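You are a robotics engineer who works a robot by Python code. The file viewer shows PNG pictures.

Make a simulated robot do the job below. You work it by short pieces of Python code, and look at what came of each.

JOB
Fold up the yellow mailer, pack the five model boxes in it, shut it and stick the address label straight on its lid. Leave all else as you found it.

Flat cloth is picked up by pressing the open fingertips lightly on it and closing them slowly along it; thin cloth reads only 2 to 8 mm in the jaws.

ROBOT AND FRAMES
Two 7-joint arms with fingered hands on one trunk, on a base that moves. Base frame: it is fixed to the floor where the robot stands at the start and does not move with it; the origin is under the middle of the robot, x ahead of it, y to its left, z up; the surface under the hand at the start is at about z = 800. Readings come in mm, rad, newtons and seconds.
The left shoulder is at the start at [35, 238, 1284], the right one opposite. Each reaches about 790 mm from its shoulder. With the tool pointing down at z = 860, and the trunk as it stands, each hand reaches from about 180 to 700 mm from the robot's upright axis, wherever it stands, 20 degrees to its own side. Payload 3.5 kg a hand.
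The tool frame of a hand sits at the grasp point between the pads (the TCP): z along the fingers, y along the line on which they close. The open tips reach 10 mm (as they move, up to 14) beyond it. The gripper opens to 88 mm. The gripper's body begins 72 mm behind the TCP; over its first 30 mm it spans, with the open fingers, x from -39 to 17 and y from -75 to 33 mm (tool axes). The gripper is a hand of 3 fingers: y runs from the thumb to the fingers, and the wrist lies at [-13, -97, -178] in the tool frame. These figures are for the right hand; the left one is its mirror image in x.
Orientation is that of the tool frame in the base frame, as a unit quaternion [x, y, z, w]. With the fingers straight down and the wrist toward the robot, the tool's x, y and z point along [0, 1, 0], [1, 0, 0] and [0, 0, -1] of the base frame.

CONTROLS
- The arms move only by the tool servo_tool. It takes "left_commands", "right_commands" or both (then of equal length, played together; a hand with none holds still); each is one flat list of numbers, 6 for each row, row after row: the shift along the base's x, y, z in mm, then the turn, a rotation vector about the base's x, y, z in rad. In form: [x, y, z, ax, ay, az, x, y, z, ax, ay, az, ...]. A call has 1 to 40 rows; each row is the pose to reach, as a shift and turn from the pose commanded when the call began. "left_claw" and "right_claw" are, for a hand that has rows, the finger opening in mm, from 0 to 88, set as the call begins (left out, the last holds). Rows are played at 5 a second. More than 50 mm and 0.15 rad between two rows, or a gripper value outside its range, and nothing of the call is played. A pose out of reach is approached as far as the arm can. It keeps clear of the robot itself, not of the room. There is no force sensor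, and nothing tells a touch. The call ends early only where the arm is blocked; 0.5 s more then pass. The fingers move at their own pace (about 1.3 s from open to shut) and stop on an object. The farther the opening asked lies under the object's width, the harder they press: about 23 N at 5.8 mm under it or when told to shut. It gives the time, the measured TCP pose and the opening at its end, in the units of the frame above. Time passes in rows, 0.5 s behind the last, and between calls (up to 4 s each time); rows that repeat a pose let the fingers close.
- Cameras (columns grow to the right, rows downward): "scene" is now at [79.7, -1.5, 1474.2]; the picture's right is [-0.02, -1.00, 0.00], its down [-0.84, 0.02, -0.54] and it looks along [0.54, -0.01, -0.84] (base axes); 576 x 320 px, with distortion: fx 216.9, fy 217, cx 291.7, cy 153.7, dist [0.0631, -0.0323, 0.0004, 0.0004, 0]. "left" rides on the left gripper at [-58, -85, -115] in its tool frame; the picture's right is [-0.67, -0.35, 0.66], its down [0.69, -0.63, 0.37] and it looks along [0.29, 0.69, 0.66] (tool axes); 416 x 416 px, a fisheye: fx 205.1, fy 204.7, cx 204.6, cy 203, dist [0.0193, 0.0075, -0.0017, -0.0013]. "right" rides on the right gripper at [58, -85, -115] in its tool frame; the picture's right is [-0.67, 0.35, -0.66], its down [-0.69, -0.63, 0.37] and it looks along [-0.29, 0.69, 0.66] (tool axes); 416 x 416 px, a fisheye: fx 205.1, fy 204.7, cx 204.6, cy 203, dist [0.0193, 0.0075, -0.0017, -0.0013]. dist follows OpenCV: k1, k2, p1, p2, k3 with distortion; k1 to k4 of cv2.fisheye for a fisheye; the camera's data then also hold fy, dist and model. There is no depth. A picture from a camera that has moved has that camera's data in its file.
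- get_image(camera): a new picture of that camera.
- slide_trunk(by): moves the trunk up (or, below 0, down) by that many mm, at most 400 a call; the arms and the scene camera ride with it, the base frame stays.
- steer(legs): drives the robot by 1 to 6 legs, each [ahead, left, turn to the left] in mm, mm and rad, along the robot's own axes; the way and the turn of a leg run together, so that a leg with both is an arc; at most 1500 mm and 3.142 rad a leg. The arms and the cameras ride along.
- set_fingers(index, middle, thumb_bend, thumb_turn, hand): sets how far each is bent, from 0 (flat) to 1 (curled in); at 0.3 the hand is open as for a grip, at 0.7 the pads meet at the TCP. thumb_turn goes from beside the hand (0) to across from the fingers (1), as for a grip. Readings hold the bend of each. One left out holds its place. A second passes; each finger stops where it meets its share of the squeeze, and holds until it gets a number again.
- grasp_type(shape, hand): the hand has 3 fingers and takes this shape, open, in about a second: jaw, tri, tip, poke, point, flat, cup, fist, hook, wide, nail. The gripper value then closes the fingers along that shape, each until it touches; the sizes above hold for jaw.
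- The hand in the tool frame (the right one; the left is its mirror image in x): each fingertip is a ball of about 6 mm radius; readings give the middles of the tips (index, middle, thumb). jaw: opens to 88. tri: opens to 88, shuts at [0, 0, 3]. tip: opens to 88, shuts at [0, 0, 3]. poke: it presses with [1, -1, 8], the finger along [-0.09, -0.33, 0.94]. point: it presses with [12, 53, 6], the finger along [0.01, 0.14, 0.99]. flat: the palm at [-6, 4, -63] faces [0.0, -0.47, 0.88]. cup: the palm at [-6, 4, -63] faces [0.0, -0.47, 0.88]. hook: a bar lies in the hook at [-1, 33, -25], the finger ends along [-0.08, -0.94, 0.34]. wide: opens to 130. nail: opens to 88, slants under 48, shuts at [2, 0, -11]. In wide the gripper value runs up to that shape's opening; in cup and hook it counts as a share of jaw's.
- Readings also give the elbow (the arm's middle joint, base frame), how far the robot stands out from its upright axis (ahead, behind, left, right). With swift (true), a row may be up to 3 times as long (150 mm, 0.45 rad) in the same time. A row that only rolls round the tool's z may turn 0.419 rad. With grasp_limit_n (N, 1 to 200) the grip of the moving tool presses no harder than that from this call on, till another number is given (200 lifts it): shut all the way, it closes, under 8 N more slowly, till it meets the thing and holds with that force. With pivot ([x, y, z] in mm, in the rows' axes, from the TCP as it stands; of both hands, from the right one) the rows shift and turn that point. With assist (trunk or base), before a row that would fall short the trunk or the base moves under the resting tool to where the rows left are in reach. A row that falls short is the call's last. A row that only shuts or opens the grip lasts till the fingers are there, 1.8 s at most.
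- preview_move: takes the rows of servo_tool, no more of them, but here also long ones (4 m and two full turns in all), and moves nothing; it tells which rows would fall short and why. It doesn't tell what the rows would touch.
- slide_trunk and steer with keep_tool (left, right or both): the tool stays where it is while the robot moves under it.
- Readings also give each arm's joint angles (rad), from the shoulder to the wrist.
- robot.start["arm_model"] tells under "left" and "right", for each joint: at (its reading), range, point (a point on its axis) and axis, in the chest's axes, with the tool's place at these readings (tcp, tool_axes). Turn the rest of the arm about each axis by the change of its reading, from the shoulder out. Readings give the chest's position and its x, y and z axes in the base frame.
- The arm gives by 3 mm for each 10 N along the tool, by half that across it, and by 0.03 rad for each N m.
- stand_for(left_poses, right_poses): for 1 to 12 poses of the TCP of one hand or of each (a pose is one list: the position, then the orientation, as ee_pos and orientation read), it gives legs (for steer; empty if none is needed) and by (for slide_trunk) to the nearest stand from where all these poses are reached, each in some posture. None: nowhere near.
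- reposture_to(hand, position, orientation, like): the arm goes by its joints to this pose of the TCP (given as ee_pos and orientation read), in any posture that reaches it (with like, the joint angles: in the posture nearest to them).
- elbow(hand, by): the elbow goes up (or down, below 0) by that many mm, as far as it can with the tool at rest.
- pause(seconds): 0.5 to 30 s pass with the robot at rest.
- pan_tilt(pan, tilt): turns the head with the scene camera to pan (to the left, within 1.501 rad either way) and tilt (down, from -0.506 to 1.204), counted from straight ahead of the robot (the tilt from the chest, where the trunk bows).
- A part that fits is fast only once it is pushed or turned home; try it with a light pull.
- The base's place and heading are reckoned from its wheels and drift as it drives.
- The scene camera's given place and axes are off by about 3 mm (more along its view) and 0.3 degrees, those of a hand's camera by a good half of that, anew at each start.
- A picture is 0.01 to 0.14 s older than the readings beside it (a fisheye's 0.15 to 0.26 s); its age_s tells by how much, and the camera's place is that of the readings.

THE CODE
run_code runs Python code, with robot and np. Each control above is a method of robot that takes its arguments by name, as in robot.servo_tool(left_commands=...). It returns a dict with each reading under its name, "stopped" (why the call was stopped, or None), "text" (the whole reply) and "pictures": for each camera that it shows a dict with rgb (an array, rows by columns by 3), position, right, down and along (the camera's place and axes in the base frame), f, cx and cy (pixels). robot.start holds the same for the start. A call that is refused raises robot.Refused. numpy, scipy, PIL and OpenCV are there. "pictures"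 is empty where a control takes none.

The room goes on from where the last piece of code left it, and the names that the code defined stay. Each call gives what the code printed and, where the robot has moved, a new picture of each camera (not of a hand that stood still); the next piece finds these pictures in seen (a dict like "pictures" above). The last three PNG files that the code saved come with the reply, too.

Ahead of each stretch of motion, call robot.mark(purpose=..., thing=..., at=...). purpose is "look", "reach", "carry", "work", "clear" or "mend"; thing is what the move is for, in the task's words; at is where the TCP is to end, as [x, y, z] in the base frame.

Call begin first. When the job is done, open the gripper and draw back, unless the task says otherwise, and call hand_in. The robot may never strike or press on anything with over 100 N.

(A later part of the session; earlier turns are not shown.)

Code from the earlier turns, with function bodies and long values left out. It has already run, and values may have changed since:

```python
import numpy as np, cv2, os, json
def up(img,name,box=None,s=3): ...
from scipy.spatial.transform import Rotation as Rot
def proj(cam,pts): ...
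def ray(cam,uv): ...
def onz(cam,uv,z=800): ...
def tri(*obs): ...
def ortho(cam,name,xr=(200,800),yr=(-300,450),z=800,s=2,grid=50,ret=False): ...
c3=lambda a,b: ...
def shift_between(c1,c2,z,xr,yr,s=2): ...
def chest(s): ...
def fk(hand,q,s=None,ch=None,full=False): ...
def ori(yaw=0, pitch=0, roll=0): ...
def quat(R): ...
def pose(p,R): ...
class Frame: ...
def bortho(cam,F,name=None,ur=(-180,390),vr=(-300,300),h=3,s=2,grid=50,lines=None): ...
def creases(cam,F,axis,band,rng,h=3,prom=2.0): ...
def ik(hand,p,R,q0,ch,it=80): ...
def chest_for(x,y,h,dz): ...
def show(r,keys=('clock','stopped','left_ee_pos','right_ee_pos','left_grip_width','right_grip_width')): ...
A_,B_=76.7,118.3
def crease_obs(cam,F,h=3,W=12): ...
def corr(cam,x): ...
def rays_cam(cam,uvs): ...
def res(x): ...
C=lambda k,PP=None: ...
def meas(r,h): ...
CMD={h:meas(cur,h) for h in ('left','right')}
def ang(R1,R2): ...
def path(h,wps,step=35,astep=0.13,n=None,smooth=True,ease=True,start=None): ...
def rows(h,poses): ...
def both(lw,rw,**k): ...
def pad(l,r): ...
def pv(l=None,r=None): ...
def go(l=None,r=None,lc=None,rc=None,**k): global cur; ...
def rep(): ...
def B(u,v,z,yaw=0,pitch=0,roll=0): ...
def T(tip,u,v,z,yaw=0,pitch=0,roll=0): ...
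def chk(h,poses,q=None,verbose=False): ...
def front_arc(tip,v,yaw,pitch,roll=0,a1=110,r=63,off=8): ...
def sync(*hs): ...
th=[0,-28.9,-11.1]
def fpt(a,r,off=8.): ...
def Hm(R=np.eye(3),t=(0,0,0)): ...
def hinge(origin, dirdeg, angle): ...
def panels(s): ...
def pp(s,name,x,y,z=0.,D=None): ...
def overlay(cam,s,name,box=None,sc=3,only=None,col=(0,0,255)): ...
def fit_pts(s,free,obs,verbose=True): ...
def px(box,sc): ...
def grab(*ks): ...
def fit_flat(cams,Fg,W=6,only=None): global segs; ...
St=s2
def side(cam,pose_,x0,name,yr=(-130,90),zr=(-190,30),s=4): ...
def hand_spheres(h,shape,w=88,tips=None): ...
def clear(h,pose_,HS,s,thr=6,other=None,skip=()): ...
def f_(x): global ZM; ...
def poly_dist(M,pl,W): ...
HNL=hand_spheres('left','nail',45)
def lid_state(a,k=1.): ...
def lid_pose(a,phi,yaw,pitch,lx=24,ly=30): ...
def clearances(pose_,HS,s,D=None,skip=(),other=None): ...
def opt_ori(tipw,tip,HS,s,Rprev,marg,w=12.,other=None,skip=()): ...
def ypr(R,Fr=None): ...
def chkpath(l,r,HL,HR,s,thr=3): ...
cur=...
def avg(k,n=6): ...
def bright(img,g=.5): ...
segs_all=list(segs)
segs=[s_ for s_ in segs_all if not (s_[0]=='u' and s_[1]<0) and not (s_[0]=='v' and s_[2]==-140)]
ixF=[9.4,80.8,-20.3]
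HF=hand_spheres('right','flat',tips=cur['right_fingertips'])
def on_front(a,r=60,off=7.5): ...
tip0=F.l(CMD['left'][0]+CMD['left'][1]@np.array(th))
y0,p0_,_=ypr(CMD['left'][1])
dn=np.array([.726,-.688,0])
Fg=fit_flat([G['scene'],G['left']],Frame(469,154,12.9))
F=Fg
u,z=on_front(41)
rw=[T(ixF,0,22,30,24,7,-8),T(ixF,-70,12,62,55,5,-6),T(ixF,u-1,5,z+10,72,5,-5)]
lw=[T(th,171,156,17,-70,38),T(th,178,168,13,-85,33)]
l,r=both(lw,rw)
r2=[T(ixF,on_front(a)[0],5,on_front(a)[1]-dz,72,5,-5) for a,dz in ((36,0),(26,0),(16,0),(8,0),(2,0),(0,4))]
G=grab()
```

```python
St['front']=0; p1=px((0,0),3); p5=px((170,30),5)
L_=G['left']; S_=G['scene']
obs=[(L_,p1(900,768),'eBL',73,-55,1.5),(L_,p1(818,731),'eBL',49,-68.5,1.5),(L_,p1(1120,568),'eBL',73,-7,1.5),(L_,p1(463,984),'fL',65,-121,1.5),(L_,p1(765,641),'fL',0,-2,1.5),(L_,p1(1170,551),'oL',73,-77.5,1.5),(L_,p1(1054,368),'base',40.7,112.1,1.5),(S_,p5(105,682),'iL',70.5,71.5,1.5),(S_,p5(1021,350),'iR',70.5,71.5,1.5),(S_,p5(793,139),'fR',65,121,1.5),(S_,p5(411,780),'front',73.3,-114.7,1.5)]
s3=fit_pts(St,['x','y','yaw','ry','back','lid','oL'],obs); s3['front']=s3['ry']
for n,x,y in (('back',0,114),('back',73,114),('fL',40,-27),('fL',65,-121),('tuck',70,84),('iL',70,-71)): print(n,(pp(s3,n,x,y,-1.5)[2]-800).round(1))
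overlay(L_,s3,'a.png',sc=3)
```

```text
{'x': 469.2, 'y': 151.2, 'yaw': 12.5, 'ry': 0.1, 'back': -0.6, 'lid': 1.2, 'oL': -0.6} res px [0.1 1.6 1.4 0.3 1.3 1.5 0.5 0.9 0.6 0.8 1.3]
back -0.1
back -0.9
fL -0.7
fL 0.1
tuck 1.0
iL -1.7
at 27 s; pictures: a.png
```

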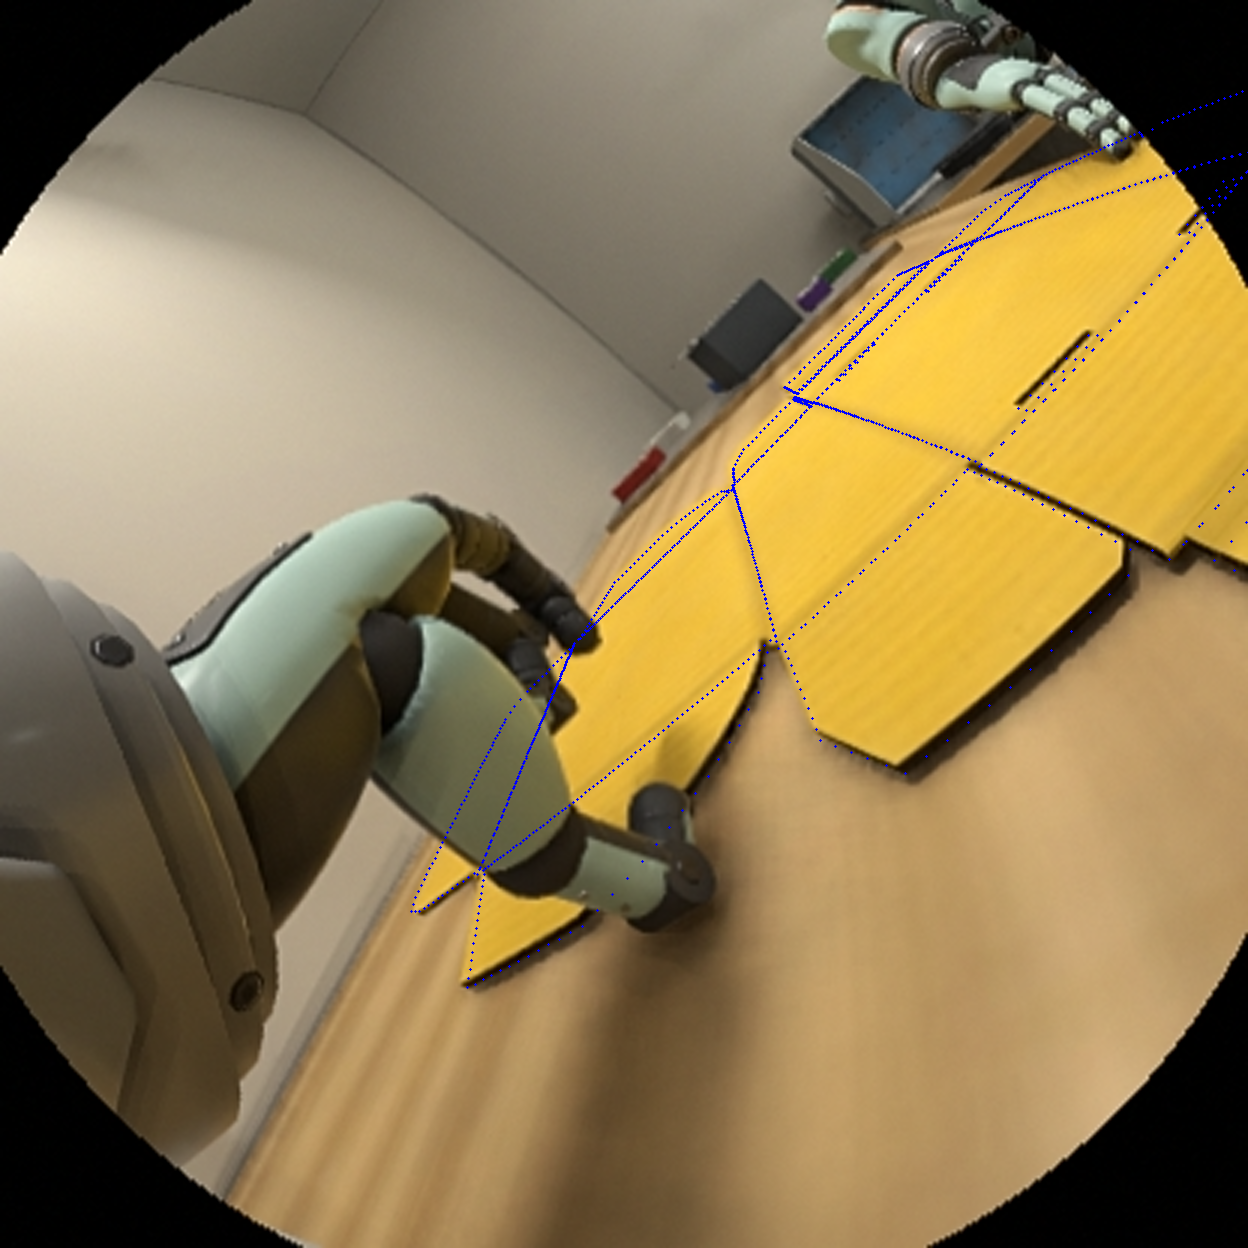

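```python
St.update(x=469.3,y=153.,yaw=12.55,front=40); F=Frame(469.3,153.,12.55)
r=path('right',[T(ixF,-128,5,42,72,6,-5),T(ixF,-124,20,112,70,16,0)],step=25)
robot.mark(purpose='mend',thing='yellow mailer (front wall)',at=r[-1][0].tolist())
t=pv(None,r)
if 'short' not in t:
    go(None,r)
    cur=robot.grasp_type(shape='jaw',hand='right'); rep()
    G=grab(); overlay(G['right'],St,'a.png',s:=None) if False else overlay(G['right'],St,'a.png',sc=3); overlay(G['scene'],St,'c.png',box=(170,30,410,210),sc=5)
```

```text
preview: every row is in reach
right fingertips at the last pose, as now bent (base frame): [[343.0, 144.0, 912.0], [363.0, 152.0, 913.0], [314.0, 110.0, 922.0]]
left t 28.1 tcp [182.3 137.6  18.3] err [ 1.6 -1.5 -1.1] rot [-0.005  0.    -0.004] w 44.2 tips [[183.7, 120.0, 43.1], [188.2, 162.3, 49.5], [179.5, 167.8, 12.0]] elbow [304.2, 443.5, 993.7]
right t 28.1 tcp [-141.2  -52.8   70.2] err [-1.4 -1.8 -0. ] rot [-0.001 -0.004  0.   ] w 0.3 tips [[-125.8, 17.9, 112.1], [-106.4, 19.1, 108.5], [-162.1, -9.4, 122.0]] elbow [176.3, -280.9, 899.6]
left t 29.0 tcp [182.3 137.5  18.4] err [ 1.6 -1.6 -1. ] rot [-0.005  0.    -0.004] w 44.2 tips [[183.6, 119.9, 43.2], [188.2, 162.2, 49.6], [179.5, 167.7, 12.1]] elbow [304.2, 443.5, 993.7]
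right t 29.0 tcp [-141.3  -53.    70.1] err [-1.5 -2.  -0.1] rot [-0.001 -0.004  0.002] w 81.7 tips [[-128.6, -5.4, 81.9], [-115.9, -9.0, 81.3], [-164.9, -87.4, 55.7]] elbow [174.9, -280.6, 899.2]
at 29 s; pictures: scene, right, a.png, c.png
```

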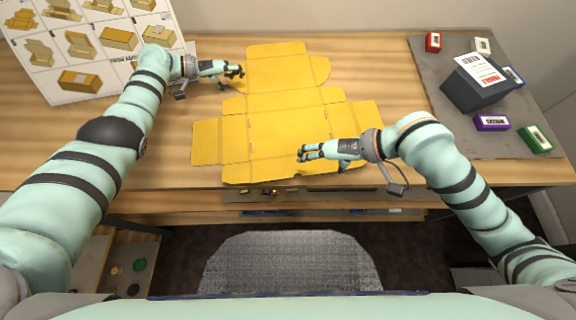

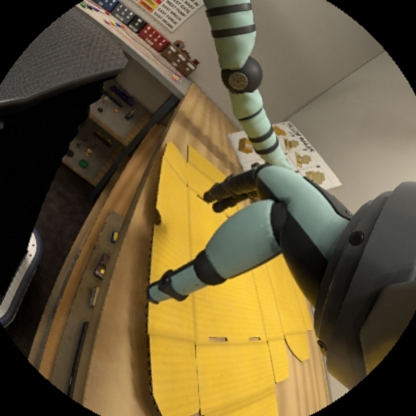

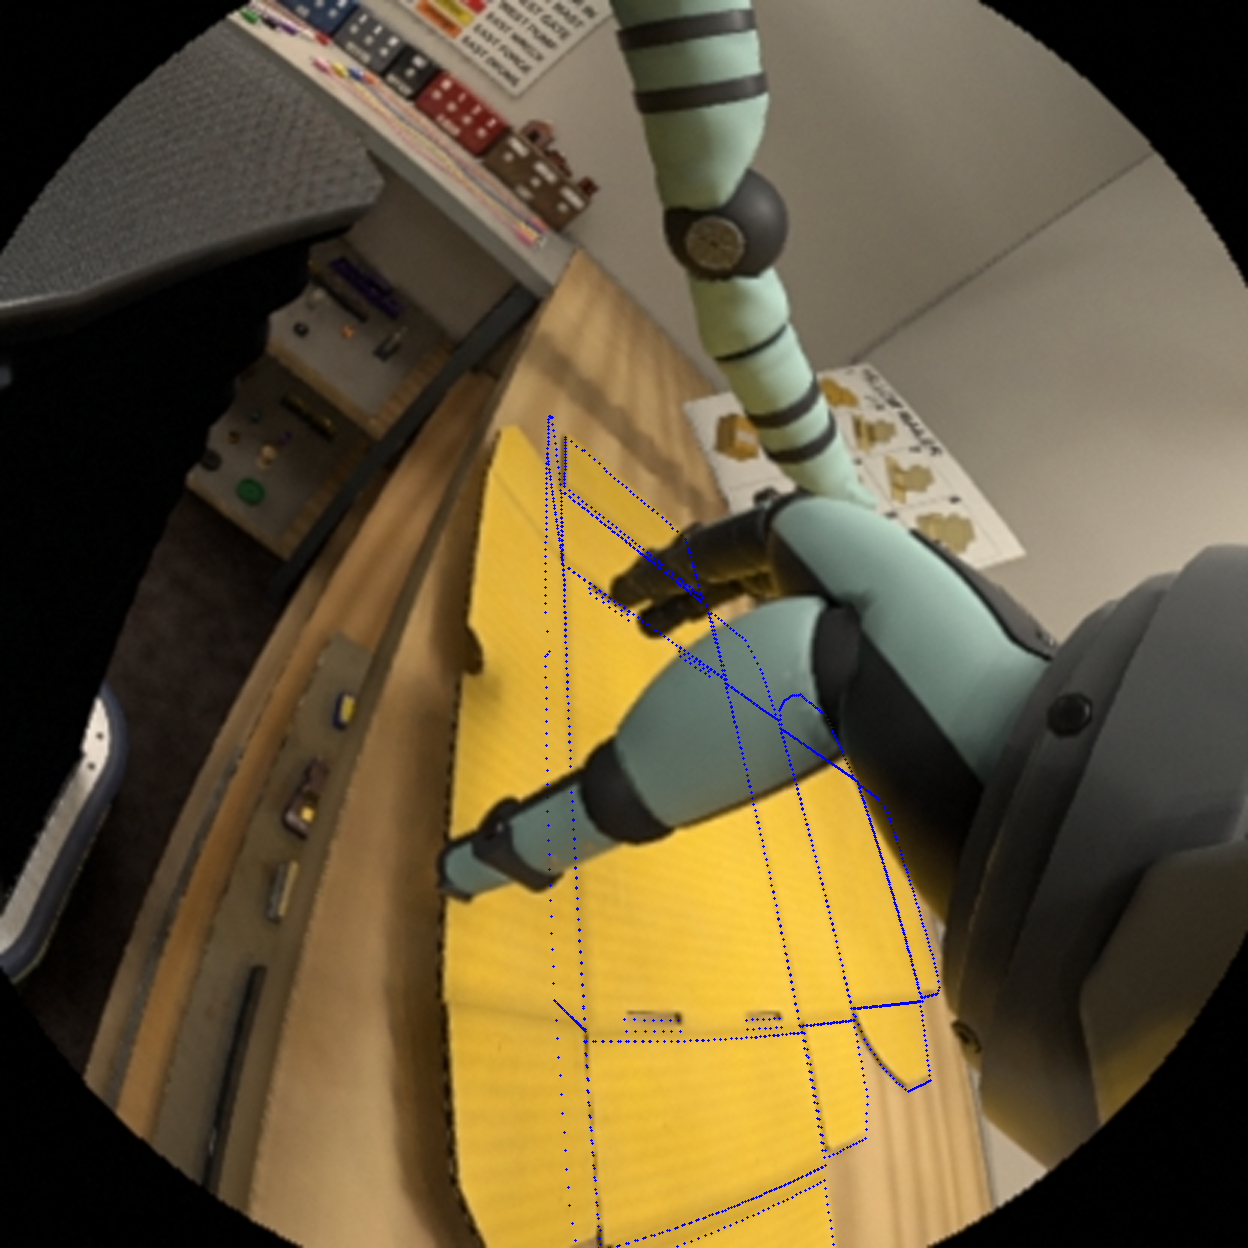

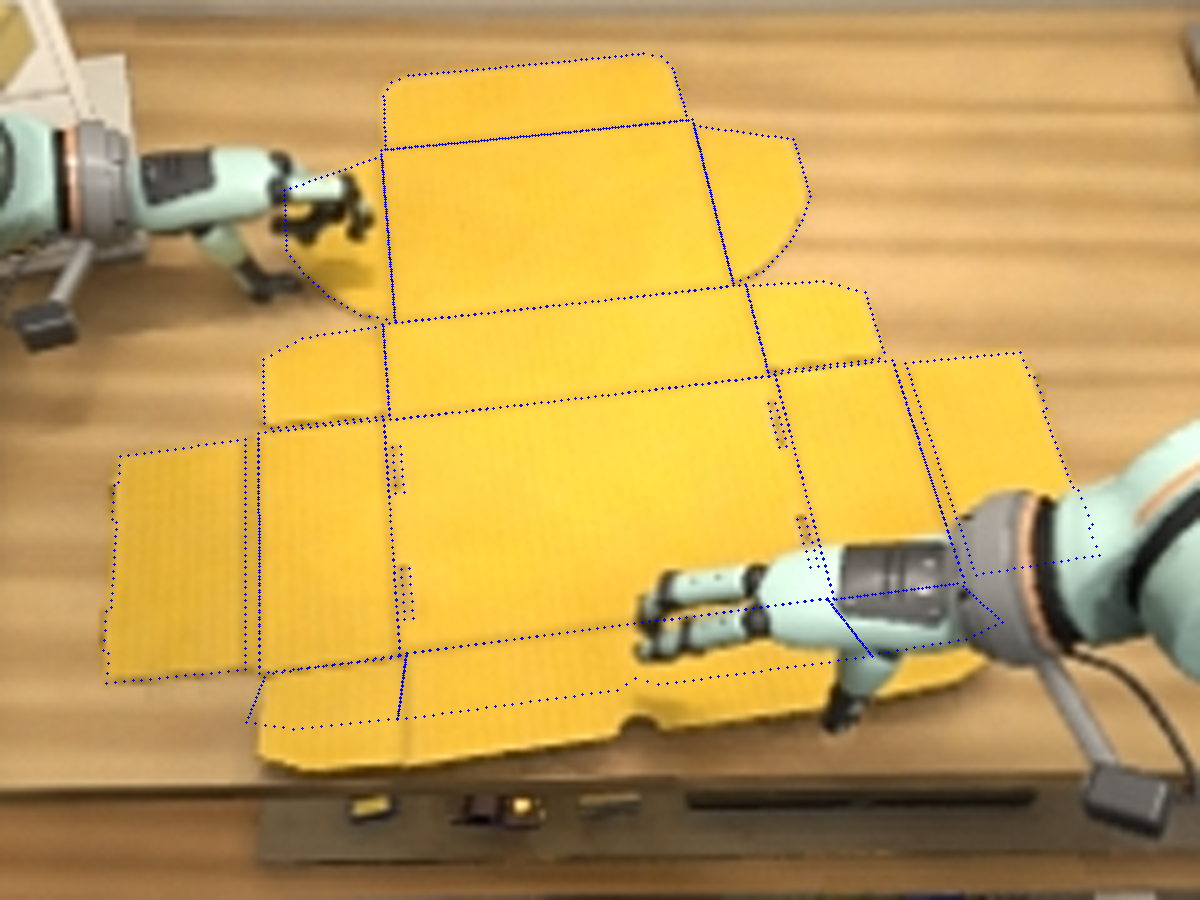

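```python
R_=G['right']; S_=G['scene']
obs=[(R_,p1(470,627),'front',73.3,-10,1.5),(R_,p1(463,674),'front',73.3,10,1.5),(R_,p1(447,1000),'front',73.3,114.7,1.5),(S_,p5(409,764),'front',73.3,-114.7,1.5),(S_,p5(620,733),'front',73.3,-10,1.5),(R_,p1(654,1018),'base',-40.7,-112.1,1.5),(R_,p1(764,1016),'base',40.7,-112.1,1.5),(S_,p5(105,682),'iL',70.5,71.5,1.5),(S_,p5(1021,350),'iR',70.5,71.5,1.5),(S_,p5(793,139),'fR',65,121,1.5)]
St['front']=20; St=fit_pts(St,['x','y','yaw','front'],obs)
overlay(R_,St,'a.png',sc=3)
```

```text
{'x': 468.9, 'y': 154.5, 'yaw': 12.7, 'front': 16.7} res px [0.1 1.  0.6 0.8 0.4 1.2 1.1 0.6 0.7 0.5]
at 29 s; pictures: a.png
```

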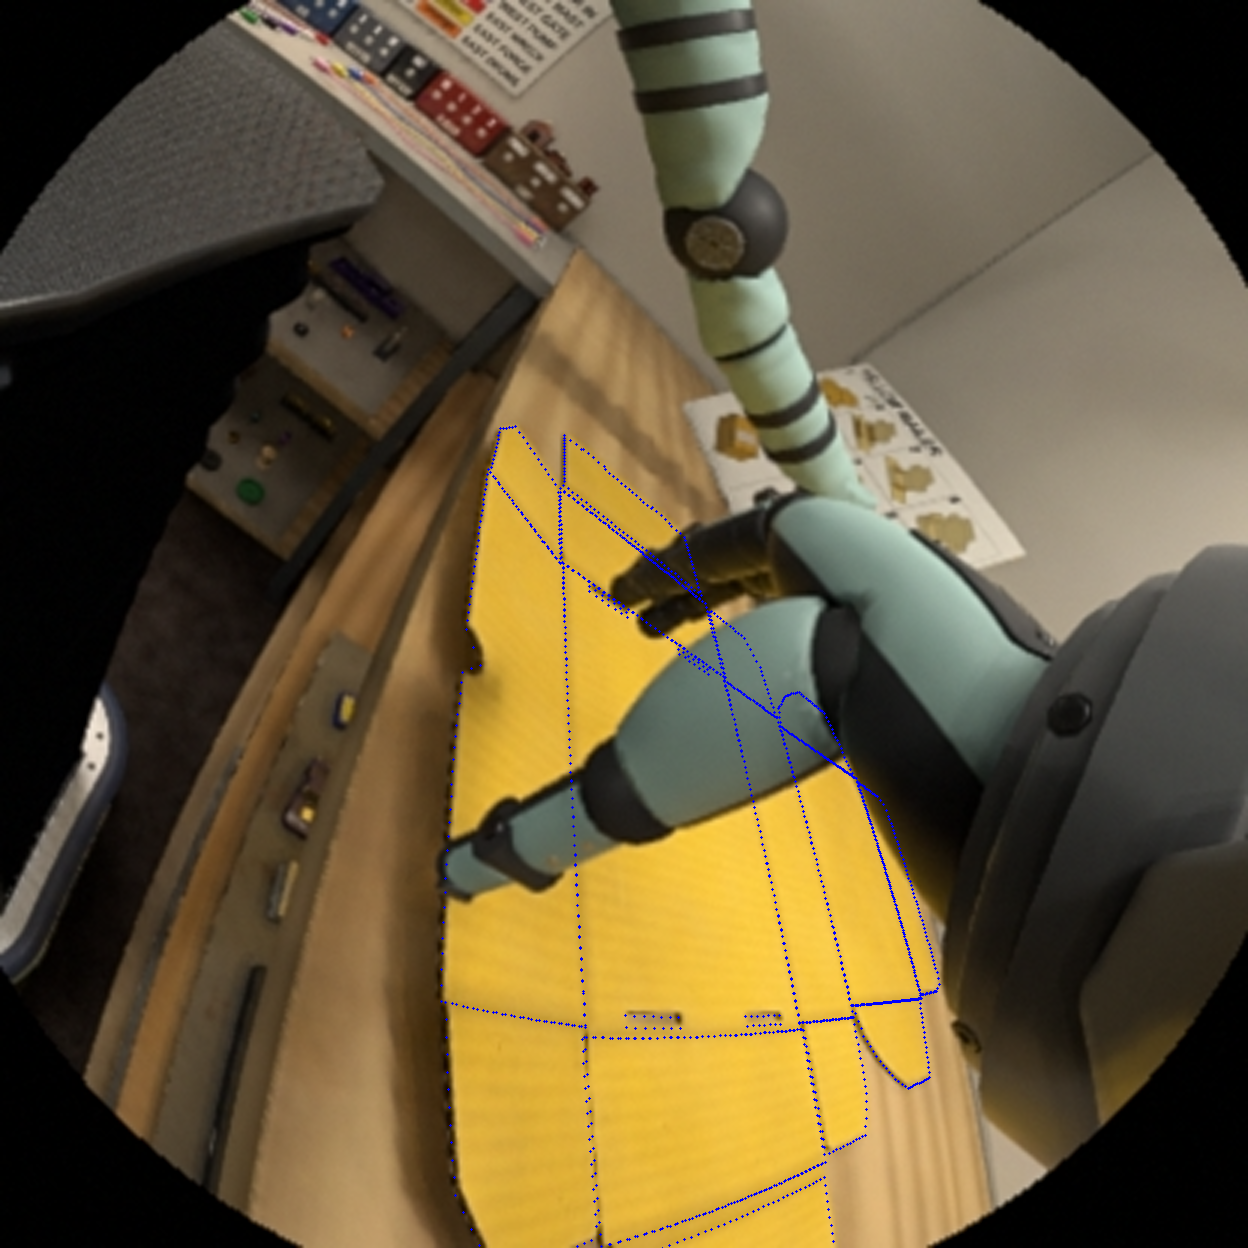

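```python
F=Frame(St['x'],St['y'],St['yaw'])
def table_d(W):
    e=(W[:,0]+.092*W[:,1]-320.)/1.004; h=W[:,2]-800
    return np.where(e>0,h,np.where(h>0,np.hypot(e,h),-e))
_cl=clear
def clear(h,pose_,HS,s,thr=6,other=None,skip=()):
    o={k:v for k,v in _cl(h,pose_,HS,s,thr,other,skip).items() if not k.endswith('table')}
    W=HS[0]@pose_[1].T+pose_[0]; d=table_d(W)-HS[1]
    for n in set(HS[2][d<thr]): o[n+'-table']=round(float(d[HS[2]==n].min()),1)
    return dict(sorted(o.items(),key=lambda kv:kv[1]))
def YZ(y,z):
    y=np.array(y,float); y/=np.linalg.norm(y); z=np.array(z,float); z-=y*(z@y); z/=np.linalg.norm(z); return F.R@np.array([np.cross(y,z),y,z]).T
def wallR(beta,gam,roll=0):
    b,g=np.radians([beta,gam]); return F.R@Rot.from_euler('x',roll,degrees=True).as_matrix()@F.R.T@YZ([np.sin(b),0,np.cos(b)],np.cos(g)*np.array([np.cos(b),0,-np.sin(b)])+[0,np.sin(g),0])
def TR(tip,p,R): return (F.w(p)-R@np.array(tip,float),R)
HJ30=hand_spheres('right','jaw',30); tj=[0,-21,2]
for gam in (40,50):
    R1=wallR(50,gam)
    rw=[TR(tj,[-165,30,45],wallR(55,gam+5)),TR(tj,[-160,78,13],R1),TR(tj,[-135,92,9],R1)]
    r=path('right',rw); print(gam,len(r)); chkpath(None,r,HNL,HJ30,St,thr=2)
    lift=[(F.w([-116,90,42]),R1),(F.w([-108,88,95]),wallR(40,gam+8,3)),(F.w([-96,84,150]),wallR(30,gam+15,6))]
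    r3=path('right',lift,start=r[-1]); pv(None,r+r3)
    E,Q,PT=chk('right',r+r3); print(E.max(),Q[:,3].max(),PT[-1,5],PT[-1,3])
```

```text
40 13
  row 13 L {} R {'th1-table': 1.4, 'th2-front-': 1.5, 'th1-front-': 2.0}
preview: every row is in reach
right fingertips at the last pose, as now bent (base frame): [[378.0, 219.0, 995.0], [390.0, 215.0, 989.0], [330.0, 215.0, 907.0]]
0.14697377898768962 2.378883204450706 [-223.79291958  -64.14189536   96.19256626] [-398.37427995 -288.96583807   57.01315224]
50 13
  row 13 L {} R {'th1-table': 0.1, 'th2-front-': 1.5}
preview: every row is in reach
right fingertips at the last pose, as now bent (base frame): [[377.0, 219.0, 995.0], [390.0, 217.0, 989.0], [330.0, 215.0, 907.0]]
0.1642141835442932 2.3369376122434686 [-199.56610081  -76.19531163   80.82919509] [-473.64776004 -152.3003705    40.16809504]
at 29 s; pictures: scene
```

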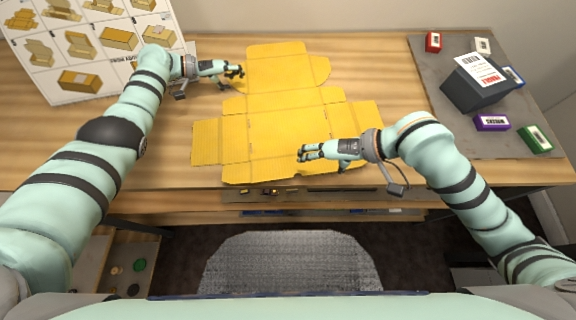

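```python
sync('right'); gam=42; R1=wallR(51,gam)
r=path('right',[TR(tj,[-165,30,45],wallR(55,gam+5)),TR(tj,[-160,78,13],R1),TR(tj,[-136,92,9.5],R1)])
robot.mark(purpose='reach',thing='yellow mailer (front wall)',at=r[-1][0].tolist())
go(None,r,rc=30)
g1_=grab('right'); up(bright(g1_['right']['rgb'],.7),'a.png',box=(100,130,300,330),s=5)
```

```text
left t 34.0 tcp [181.5 134.6  17.6] err [ 0.3 -2.4 -1.8] rot [-0.005  0.    -0.004] w 44.2 tips [[182.7, 117.1, 42.4], [187.4, 159.3, 48.8], [178.7, 164.8, 11.3]] elbow [302.1, 447.7, 992.0]
right t 34.0 tcp [-119.9   92.    23.2] err [ 0.7  1.3 -0.7] rot [-0.003  0.005 -0.004] w 29.8 tips [[-104.4, 97.5, 36.7], [-98.2, 87.2, 29.9], [-136.2, 94.2, 6.9]] elbow [26.5, -162.9, 843.4]
at 34 s; pictures: scene, right, a.png
```

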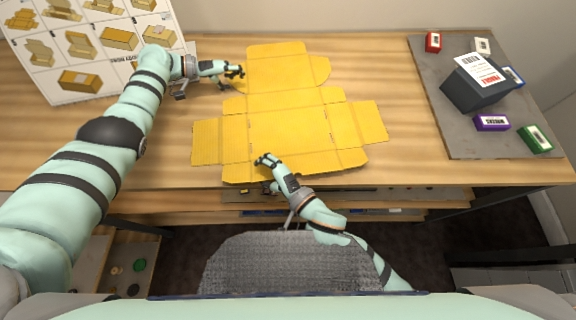

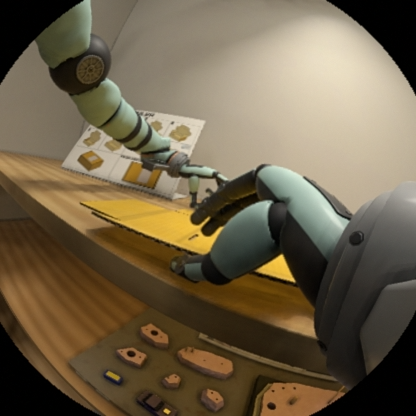

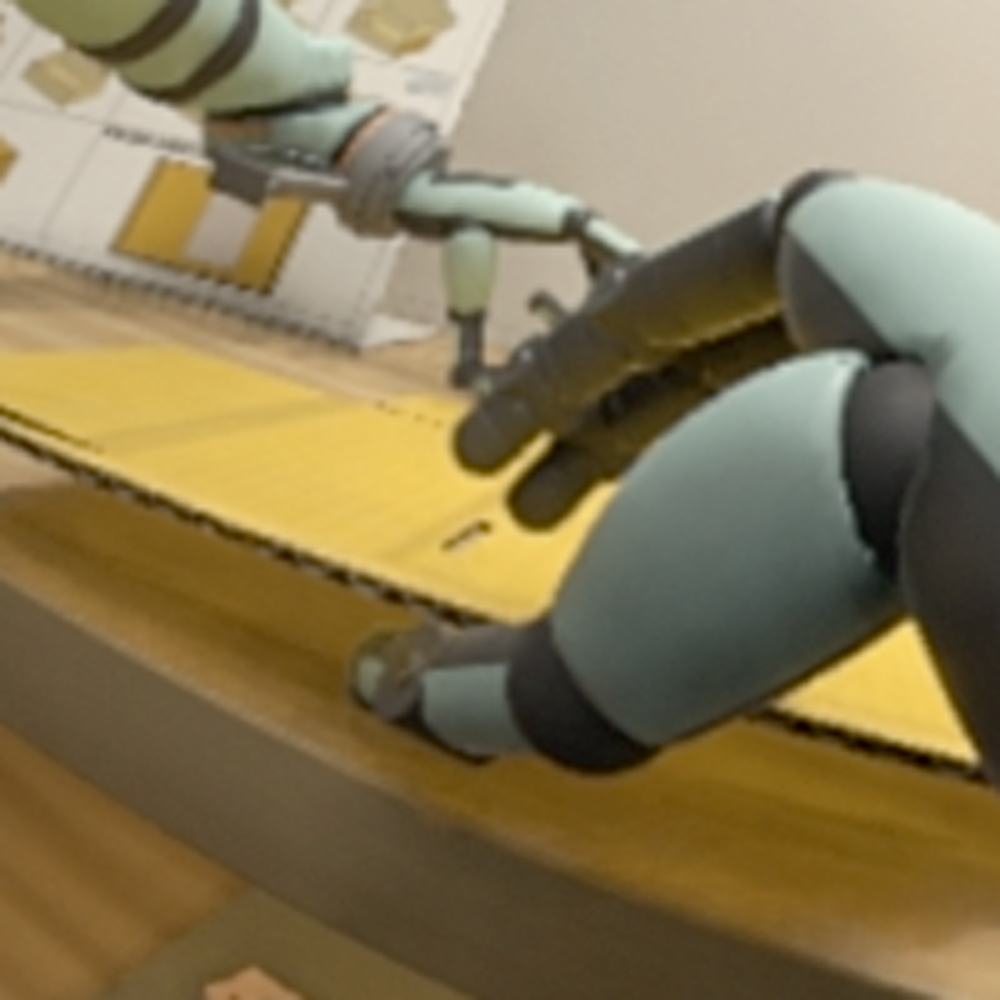

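```python
r=[(F.w([-119,91,27]),R1),(F.w([-118,91,31]),R1),(F.w([-117,91,34]),R1),(F.w([-116,91,37]),R1)]
r+=path('right',[(F.w([-112,89,75]),wallR(42,gam+5,3)),(F.w([-104,86,120]),wallR(33,gam+11,6))],step=22,start=r[-1])
robot.mark(purpose='work',thing='yellow mailer (lift its front)',at=r[-1][0].tolist())
go(None,r,rc=0)
G=grab(); up(bright(G['left']['rgb'],.7),'a.png',s=3); overlay(G['scene'],St,'c.png',box=(170,30,410,210),sc=5)
```

```text
left t 36.3 tcp [181.8 134.6  17.5] err [ 0.6 -2.4 -1.9] rot [-0.005  0.    -0.004] w 44.5 tips [[183.0, 117.1, 42.3], [187.7, 159.3, 48.7], [179.0, 164.8, 11.2]] elbow [299.6, 445.0, 992.2]
right t 36.3 tcp [-103.5   88.5  121.1] err [0.5 2.5 1.1] rot [-0.002  0.005  0.001] w 1.3 tips [[-106.0, 91.6, 122.2], [-96.9, 85.5, 115.3], [-109.4, 90.9, 112.7]] elbow [61.7, -171.5, 840.6]
at 36 s; pictures: scene, right, a.png, c.png
```

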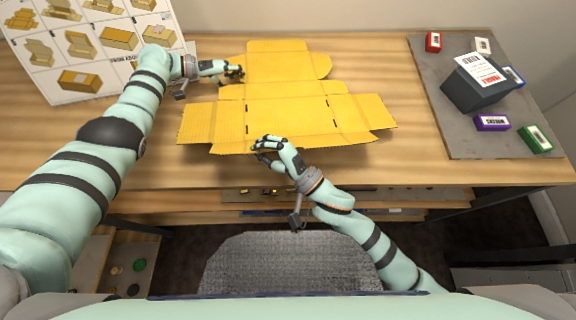

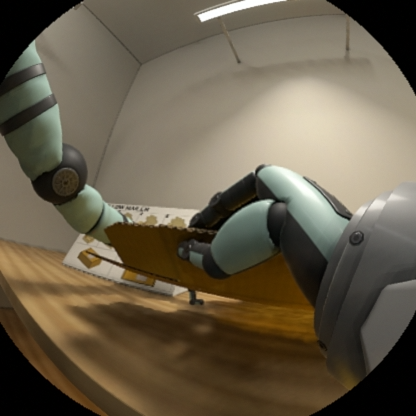

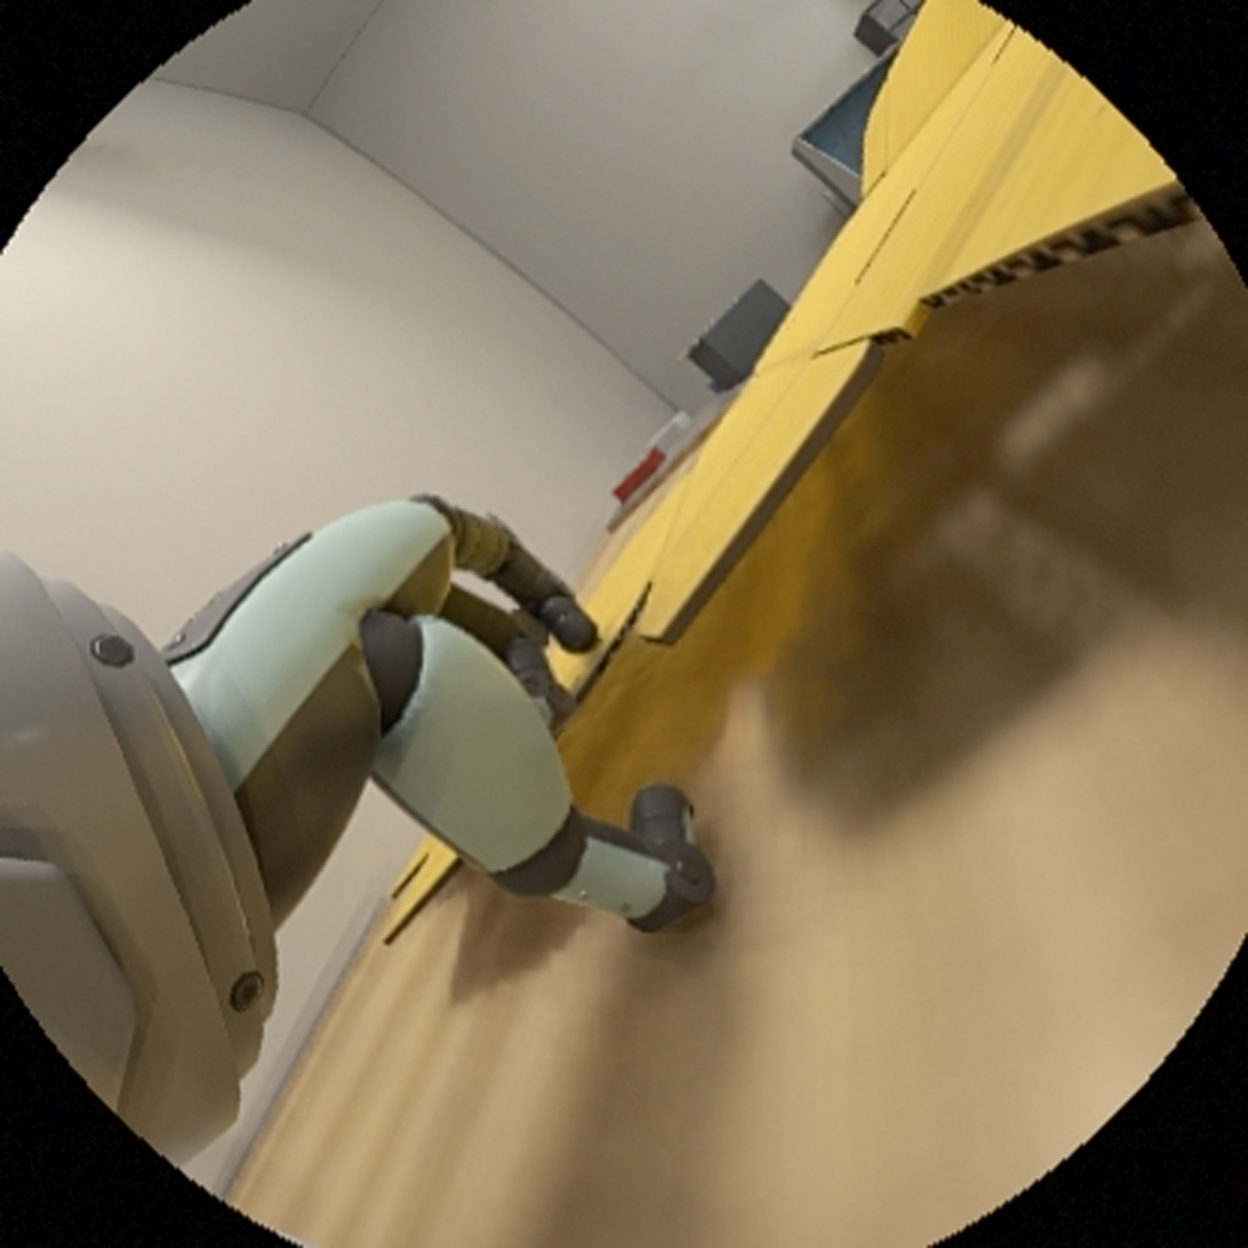

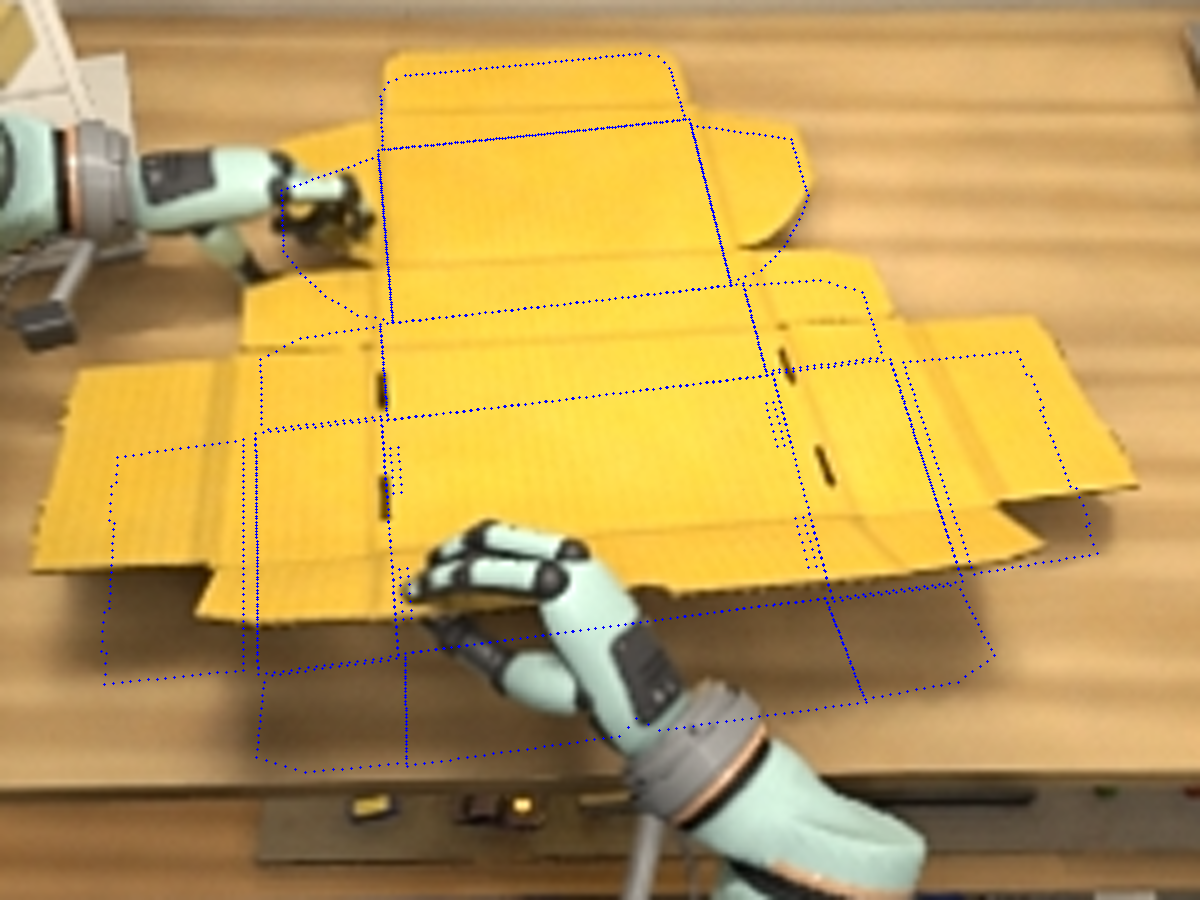

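```python
L_=G['left']; S_=G['scene']; R_=G['right']
obs=[(S_,p5(32,570),'iL',70.5,71.5,1.5),(S_,p5(79,370),'iL',70.5,-71.5,1.5),(S_,p5(1138,487),'iR',70.5,-71.5,1.5),(S_,p5(1032,316),'iR',70.5,71.5,1.5),(S_,p5(797,121),'fR',65,121,1.5),(S_,p5(381,390),'base',40.7,112.1,1.5),(S_,p5(384,498),'base',-40.7,112.1,1.5),(S_,p5(787,366),'base',40.7,-112.1,1.5),(S_,p5(825,467),'base',-40.7,-112.1,1.5),(S_,p5(196,615),'eFL',73,55,1.5),(S_,p5(1042,546),'eFR',73,-55,1.5),(S_,p5(245,290),'eBL',73,-55,1.5),(S_,p5(682,106),'lid',150,-107,1.5),(S_,p5(381,117),'lid',150,107,1.5),
(L_,p1(662,641),'eBL',73,-55,1.5),(L_,p1(385,941),'fL',65,-121,1.5),(L_,p1(650,583),'fL',0,-2,1.5),(L_,p1(886,236),'base',40.7,112.1,1.5),(L_,p1(815,355),'base',77.5,116,1.5),(L_,p1(922,299),'sL',0,-74,1.5),(R_,(104.5,226),'eFL',73,55,0)]
s4=dict(St); s4.update(dz=60,rx=2,ry=12,front=40)
s4=fit_pts(s4,['x','y','yaw','dz','rx','ry','back','lid','front','oL','oR'],obs)
for n,x,y in (('front',0,-114),('front',0,114),('back',0,114),('back',73,114),('fL',24,-30),('fL',40,-27),('fL',65,-121),('tuck',70,84),('tuck',70,-84),('iL',70,-71)): print(n,F.l(pp(s4,n,x,y,-1.5)).round(1))
print('grip on wall',np.linalg.inv(panels(s4)['front'][0])@np.r_[meas(cur,'right')[0],1])
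overlay(L_,s4,'a.png',sc=3); overlay(S_,s4,'c.png',box=(170,30,410,210),sc=5)
```

```text
{'x': 480.5, 'y': 153.4, 'yaw': 12.7, 'dz': 56.3, 'rx': 4.2, 'ry': 13.3, 'back': 3.2, 'lid': 3.8, 'front': 24.9, 'oL': -1.0, 'oR': -0.3} res px [0.1 0.6 0.6 0.8 1.9 0.5 0.5 0.3 0.4 1.1 1.2 0.4 2.7 0.3 0.9 2.3 1.5 1.
 0.9 0.3 2.5]
front [-62.5 110.1  82.4]
front [ -66.4 -117.2   66.2]
back [ 87.4 110.1  46.8]
back [159.3 109.8  34.1]
fL [189.5 126.5  32. ]
fL [186.8 142.5  33.5]
fL [280.7 166.5  25. ]
tuck [377.6  77.9   7.9]
tuck [374.7 -89.7  -4.1]
iL [ 83.8 264.5  56.5]
grip on wall [ 56.81359475 -94.48966564   4.94065018   1.        ]
at 36 s; pictures: a.png, c.png
```

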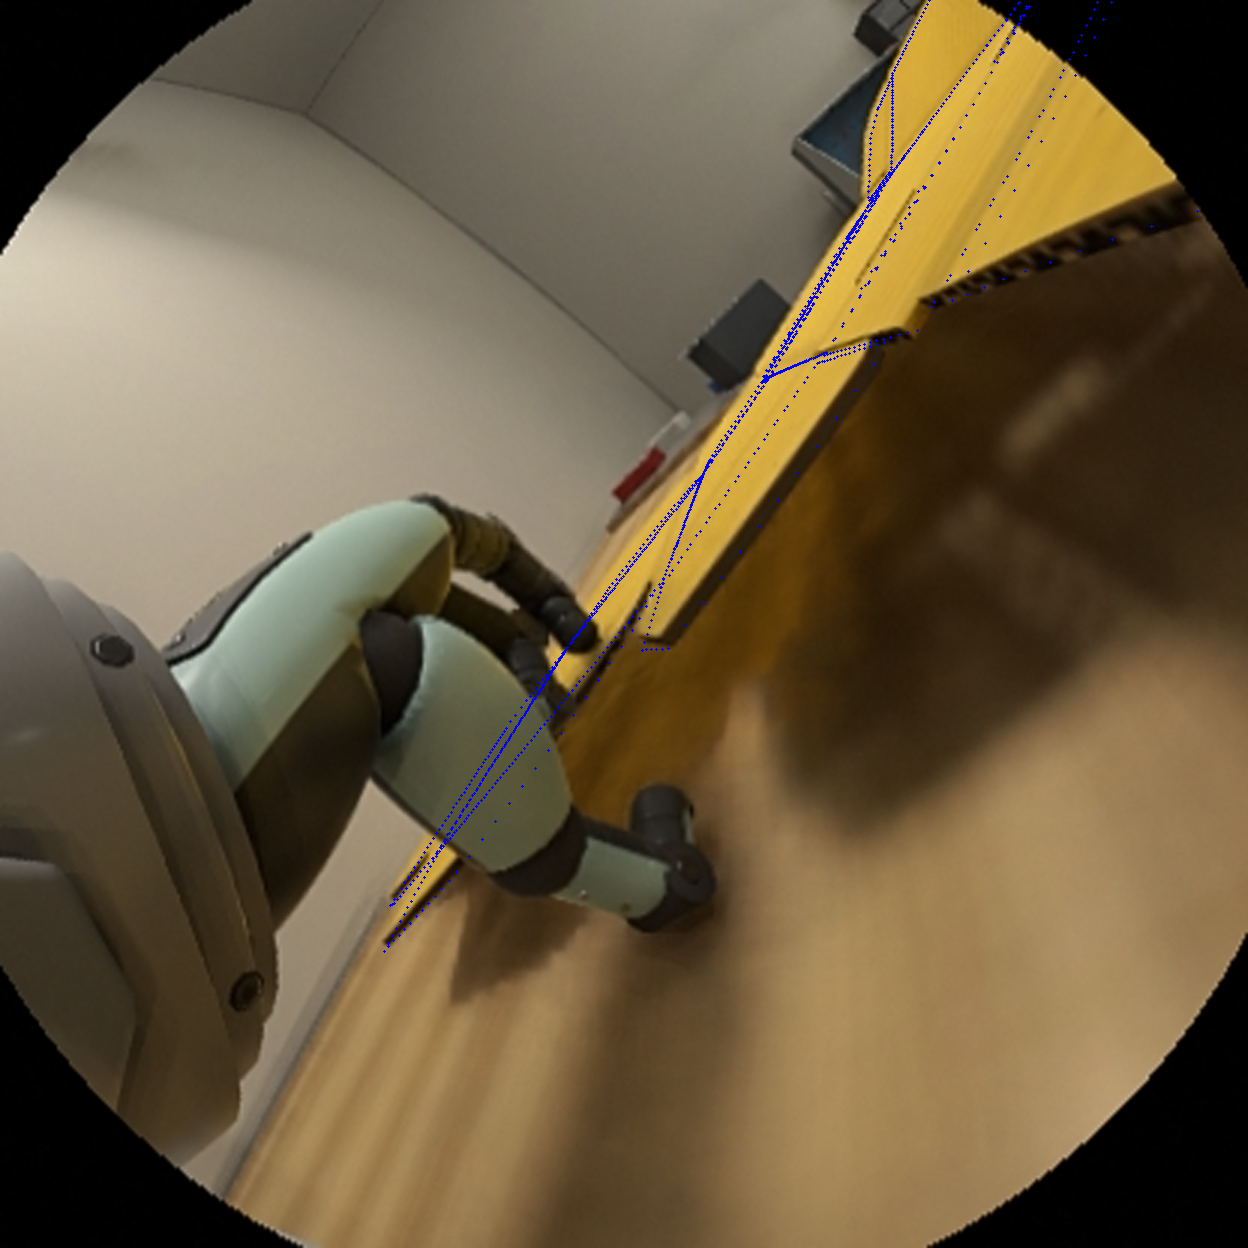

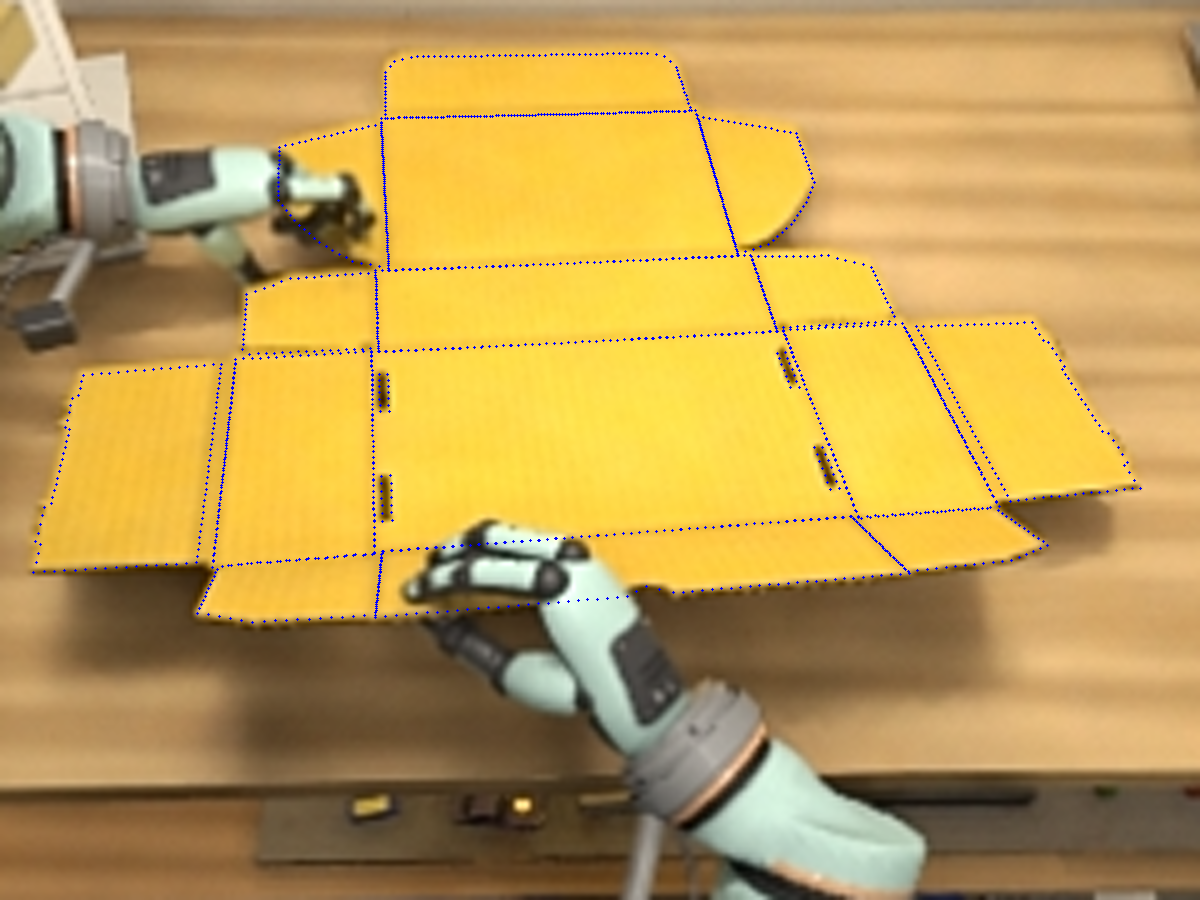

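```python
sync('left')
l=path('left',[T(th,182,128,17,-82,32)],n=3)
print(clear('left',l[-1],HNL,s4,thr=8))
robot.mark(purpose='reach',thing='yellow mailer (lid flap)',at=l[-1][0].tolist())
go(l,None)
r=path('right',[(F.w([-110,87,80]),wallR(36,gam+6,3)),(F.w([-118,88,39]),wallR(38,gam+2,0))],step=22)
robot.mark(purpose='carry',thing='yellow mailer (set its front down)',at=r[-1][0].tolist())
go(None,r)
G=grab(); up(bright(G['left']['rgb'],.7),'a.png',s=3); overlay(G['scene'],St,'c.png',box=(170,30,410,210),sc=5)
```

```text
{'th1-fL-': 6.5, 'mi1-fL+': 6.7, 'mi2-fL+': 7.7, 'th1-table': 7.8}
left t 37.9 tcp [187.4 100.2  23.8] err [1.1 2.3 0.9] rot [ 0.    -0.001 -0.006] w 44.6 tips [[189.6, 82.3, 48.2], [192.0, 124.5, 55.5], [183.0, 130.4, 18.2]] elbow [296.6, 433.6, 977.0]
right t 37.9 tcp [-103.4   88.5  120.8] err [0.6 2.5 0.8] rot [-0.002  0.005  0.001] w 1.3 tips [[-105.9, 91.6, 121.9], [-96.8, 85.5, 115.0], [-109.3, 90.9, 112.4]] elbow [61.7, -171.5, 840.6]
left t 39.3 tcp [187.3 100.3  23.7] err [1.  2.4 0.8] rot [ 0.    -0.001 -0.006] w 44.7 tips [[189.5, 82.3, 48.1], [191.9, 124.6, 55.4], [184.0, 130.6, 17.3]] elbow [296.6, 433.6, 977.0]
right t 39.3 tcp [-118.    89.7   39.6] err [-0.   1.7  0.6] rot [-0.001  0.002  0.002] w 0.4 tips [[-121.2, 94.1, 39.5], [-111.3, 85.3, 34.9], [-124.2, 91.7, 28.6]] elbow [11.7, -157.6, 847.1]
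at 39 s; pictures: scene, right, left, a.png, c.png
```

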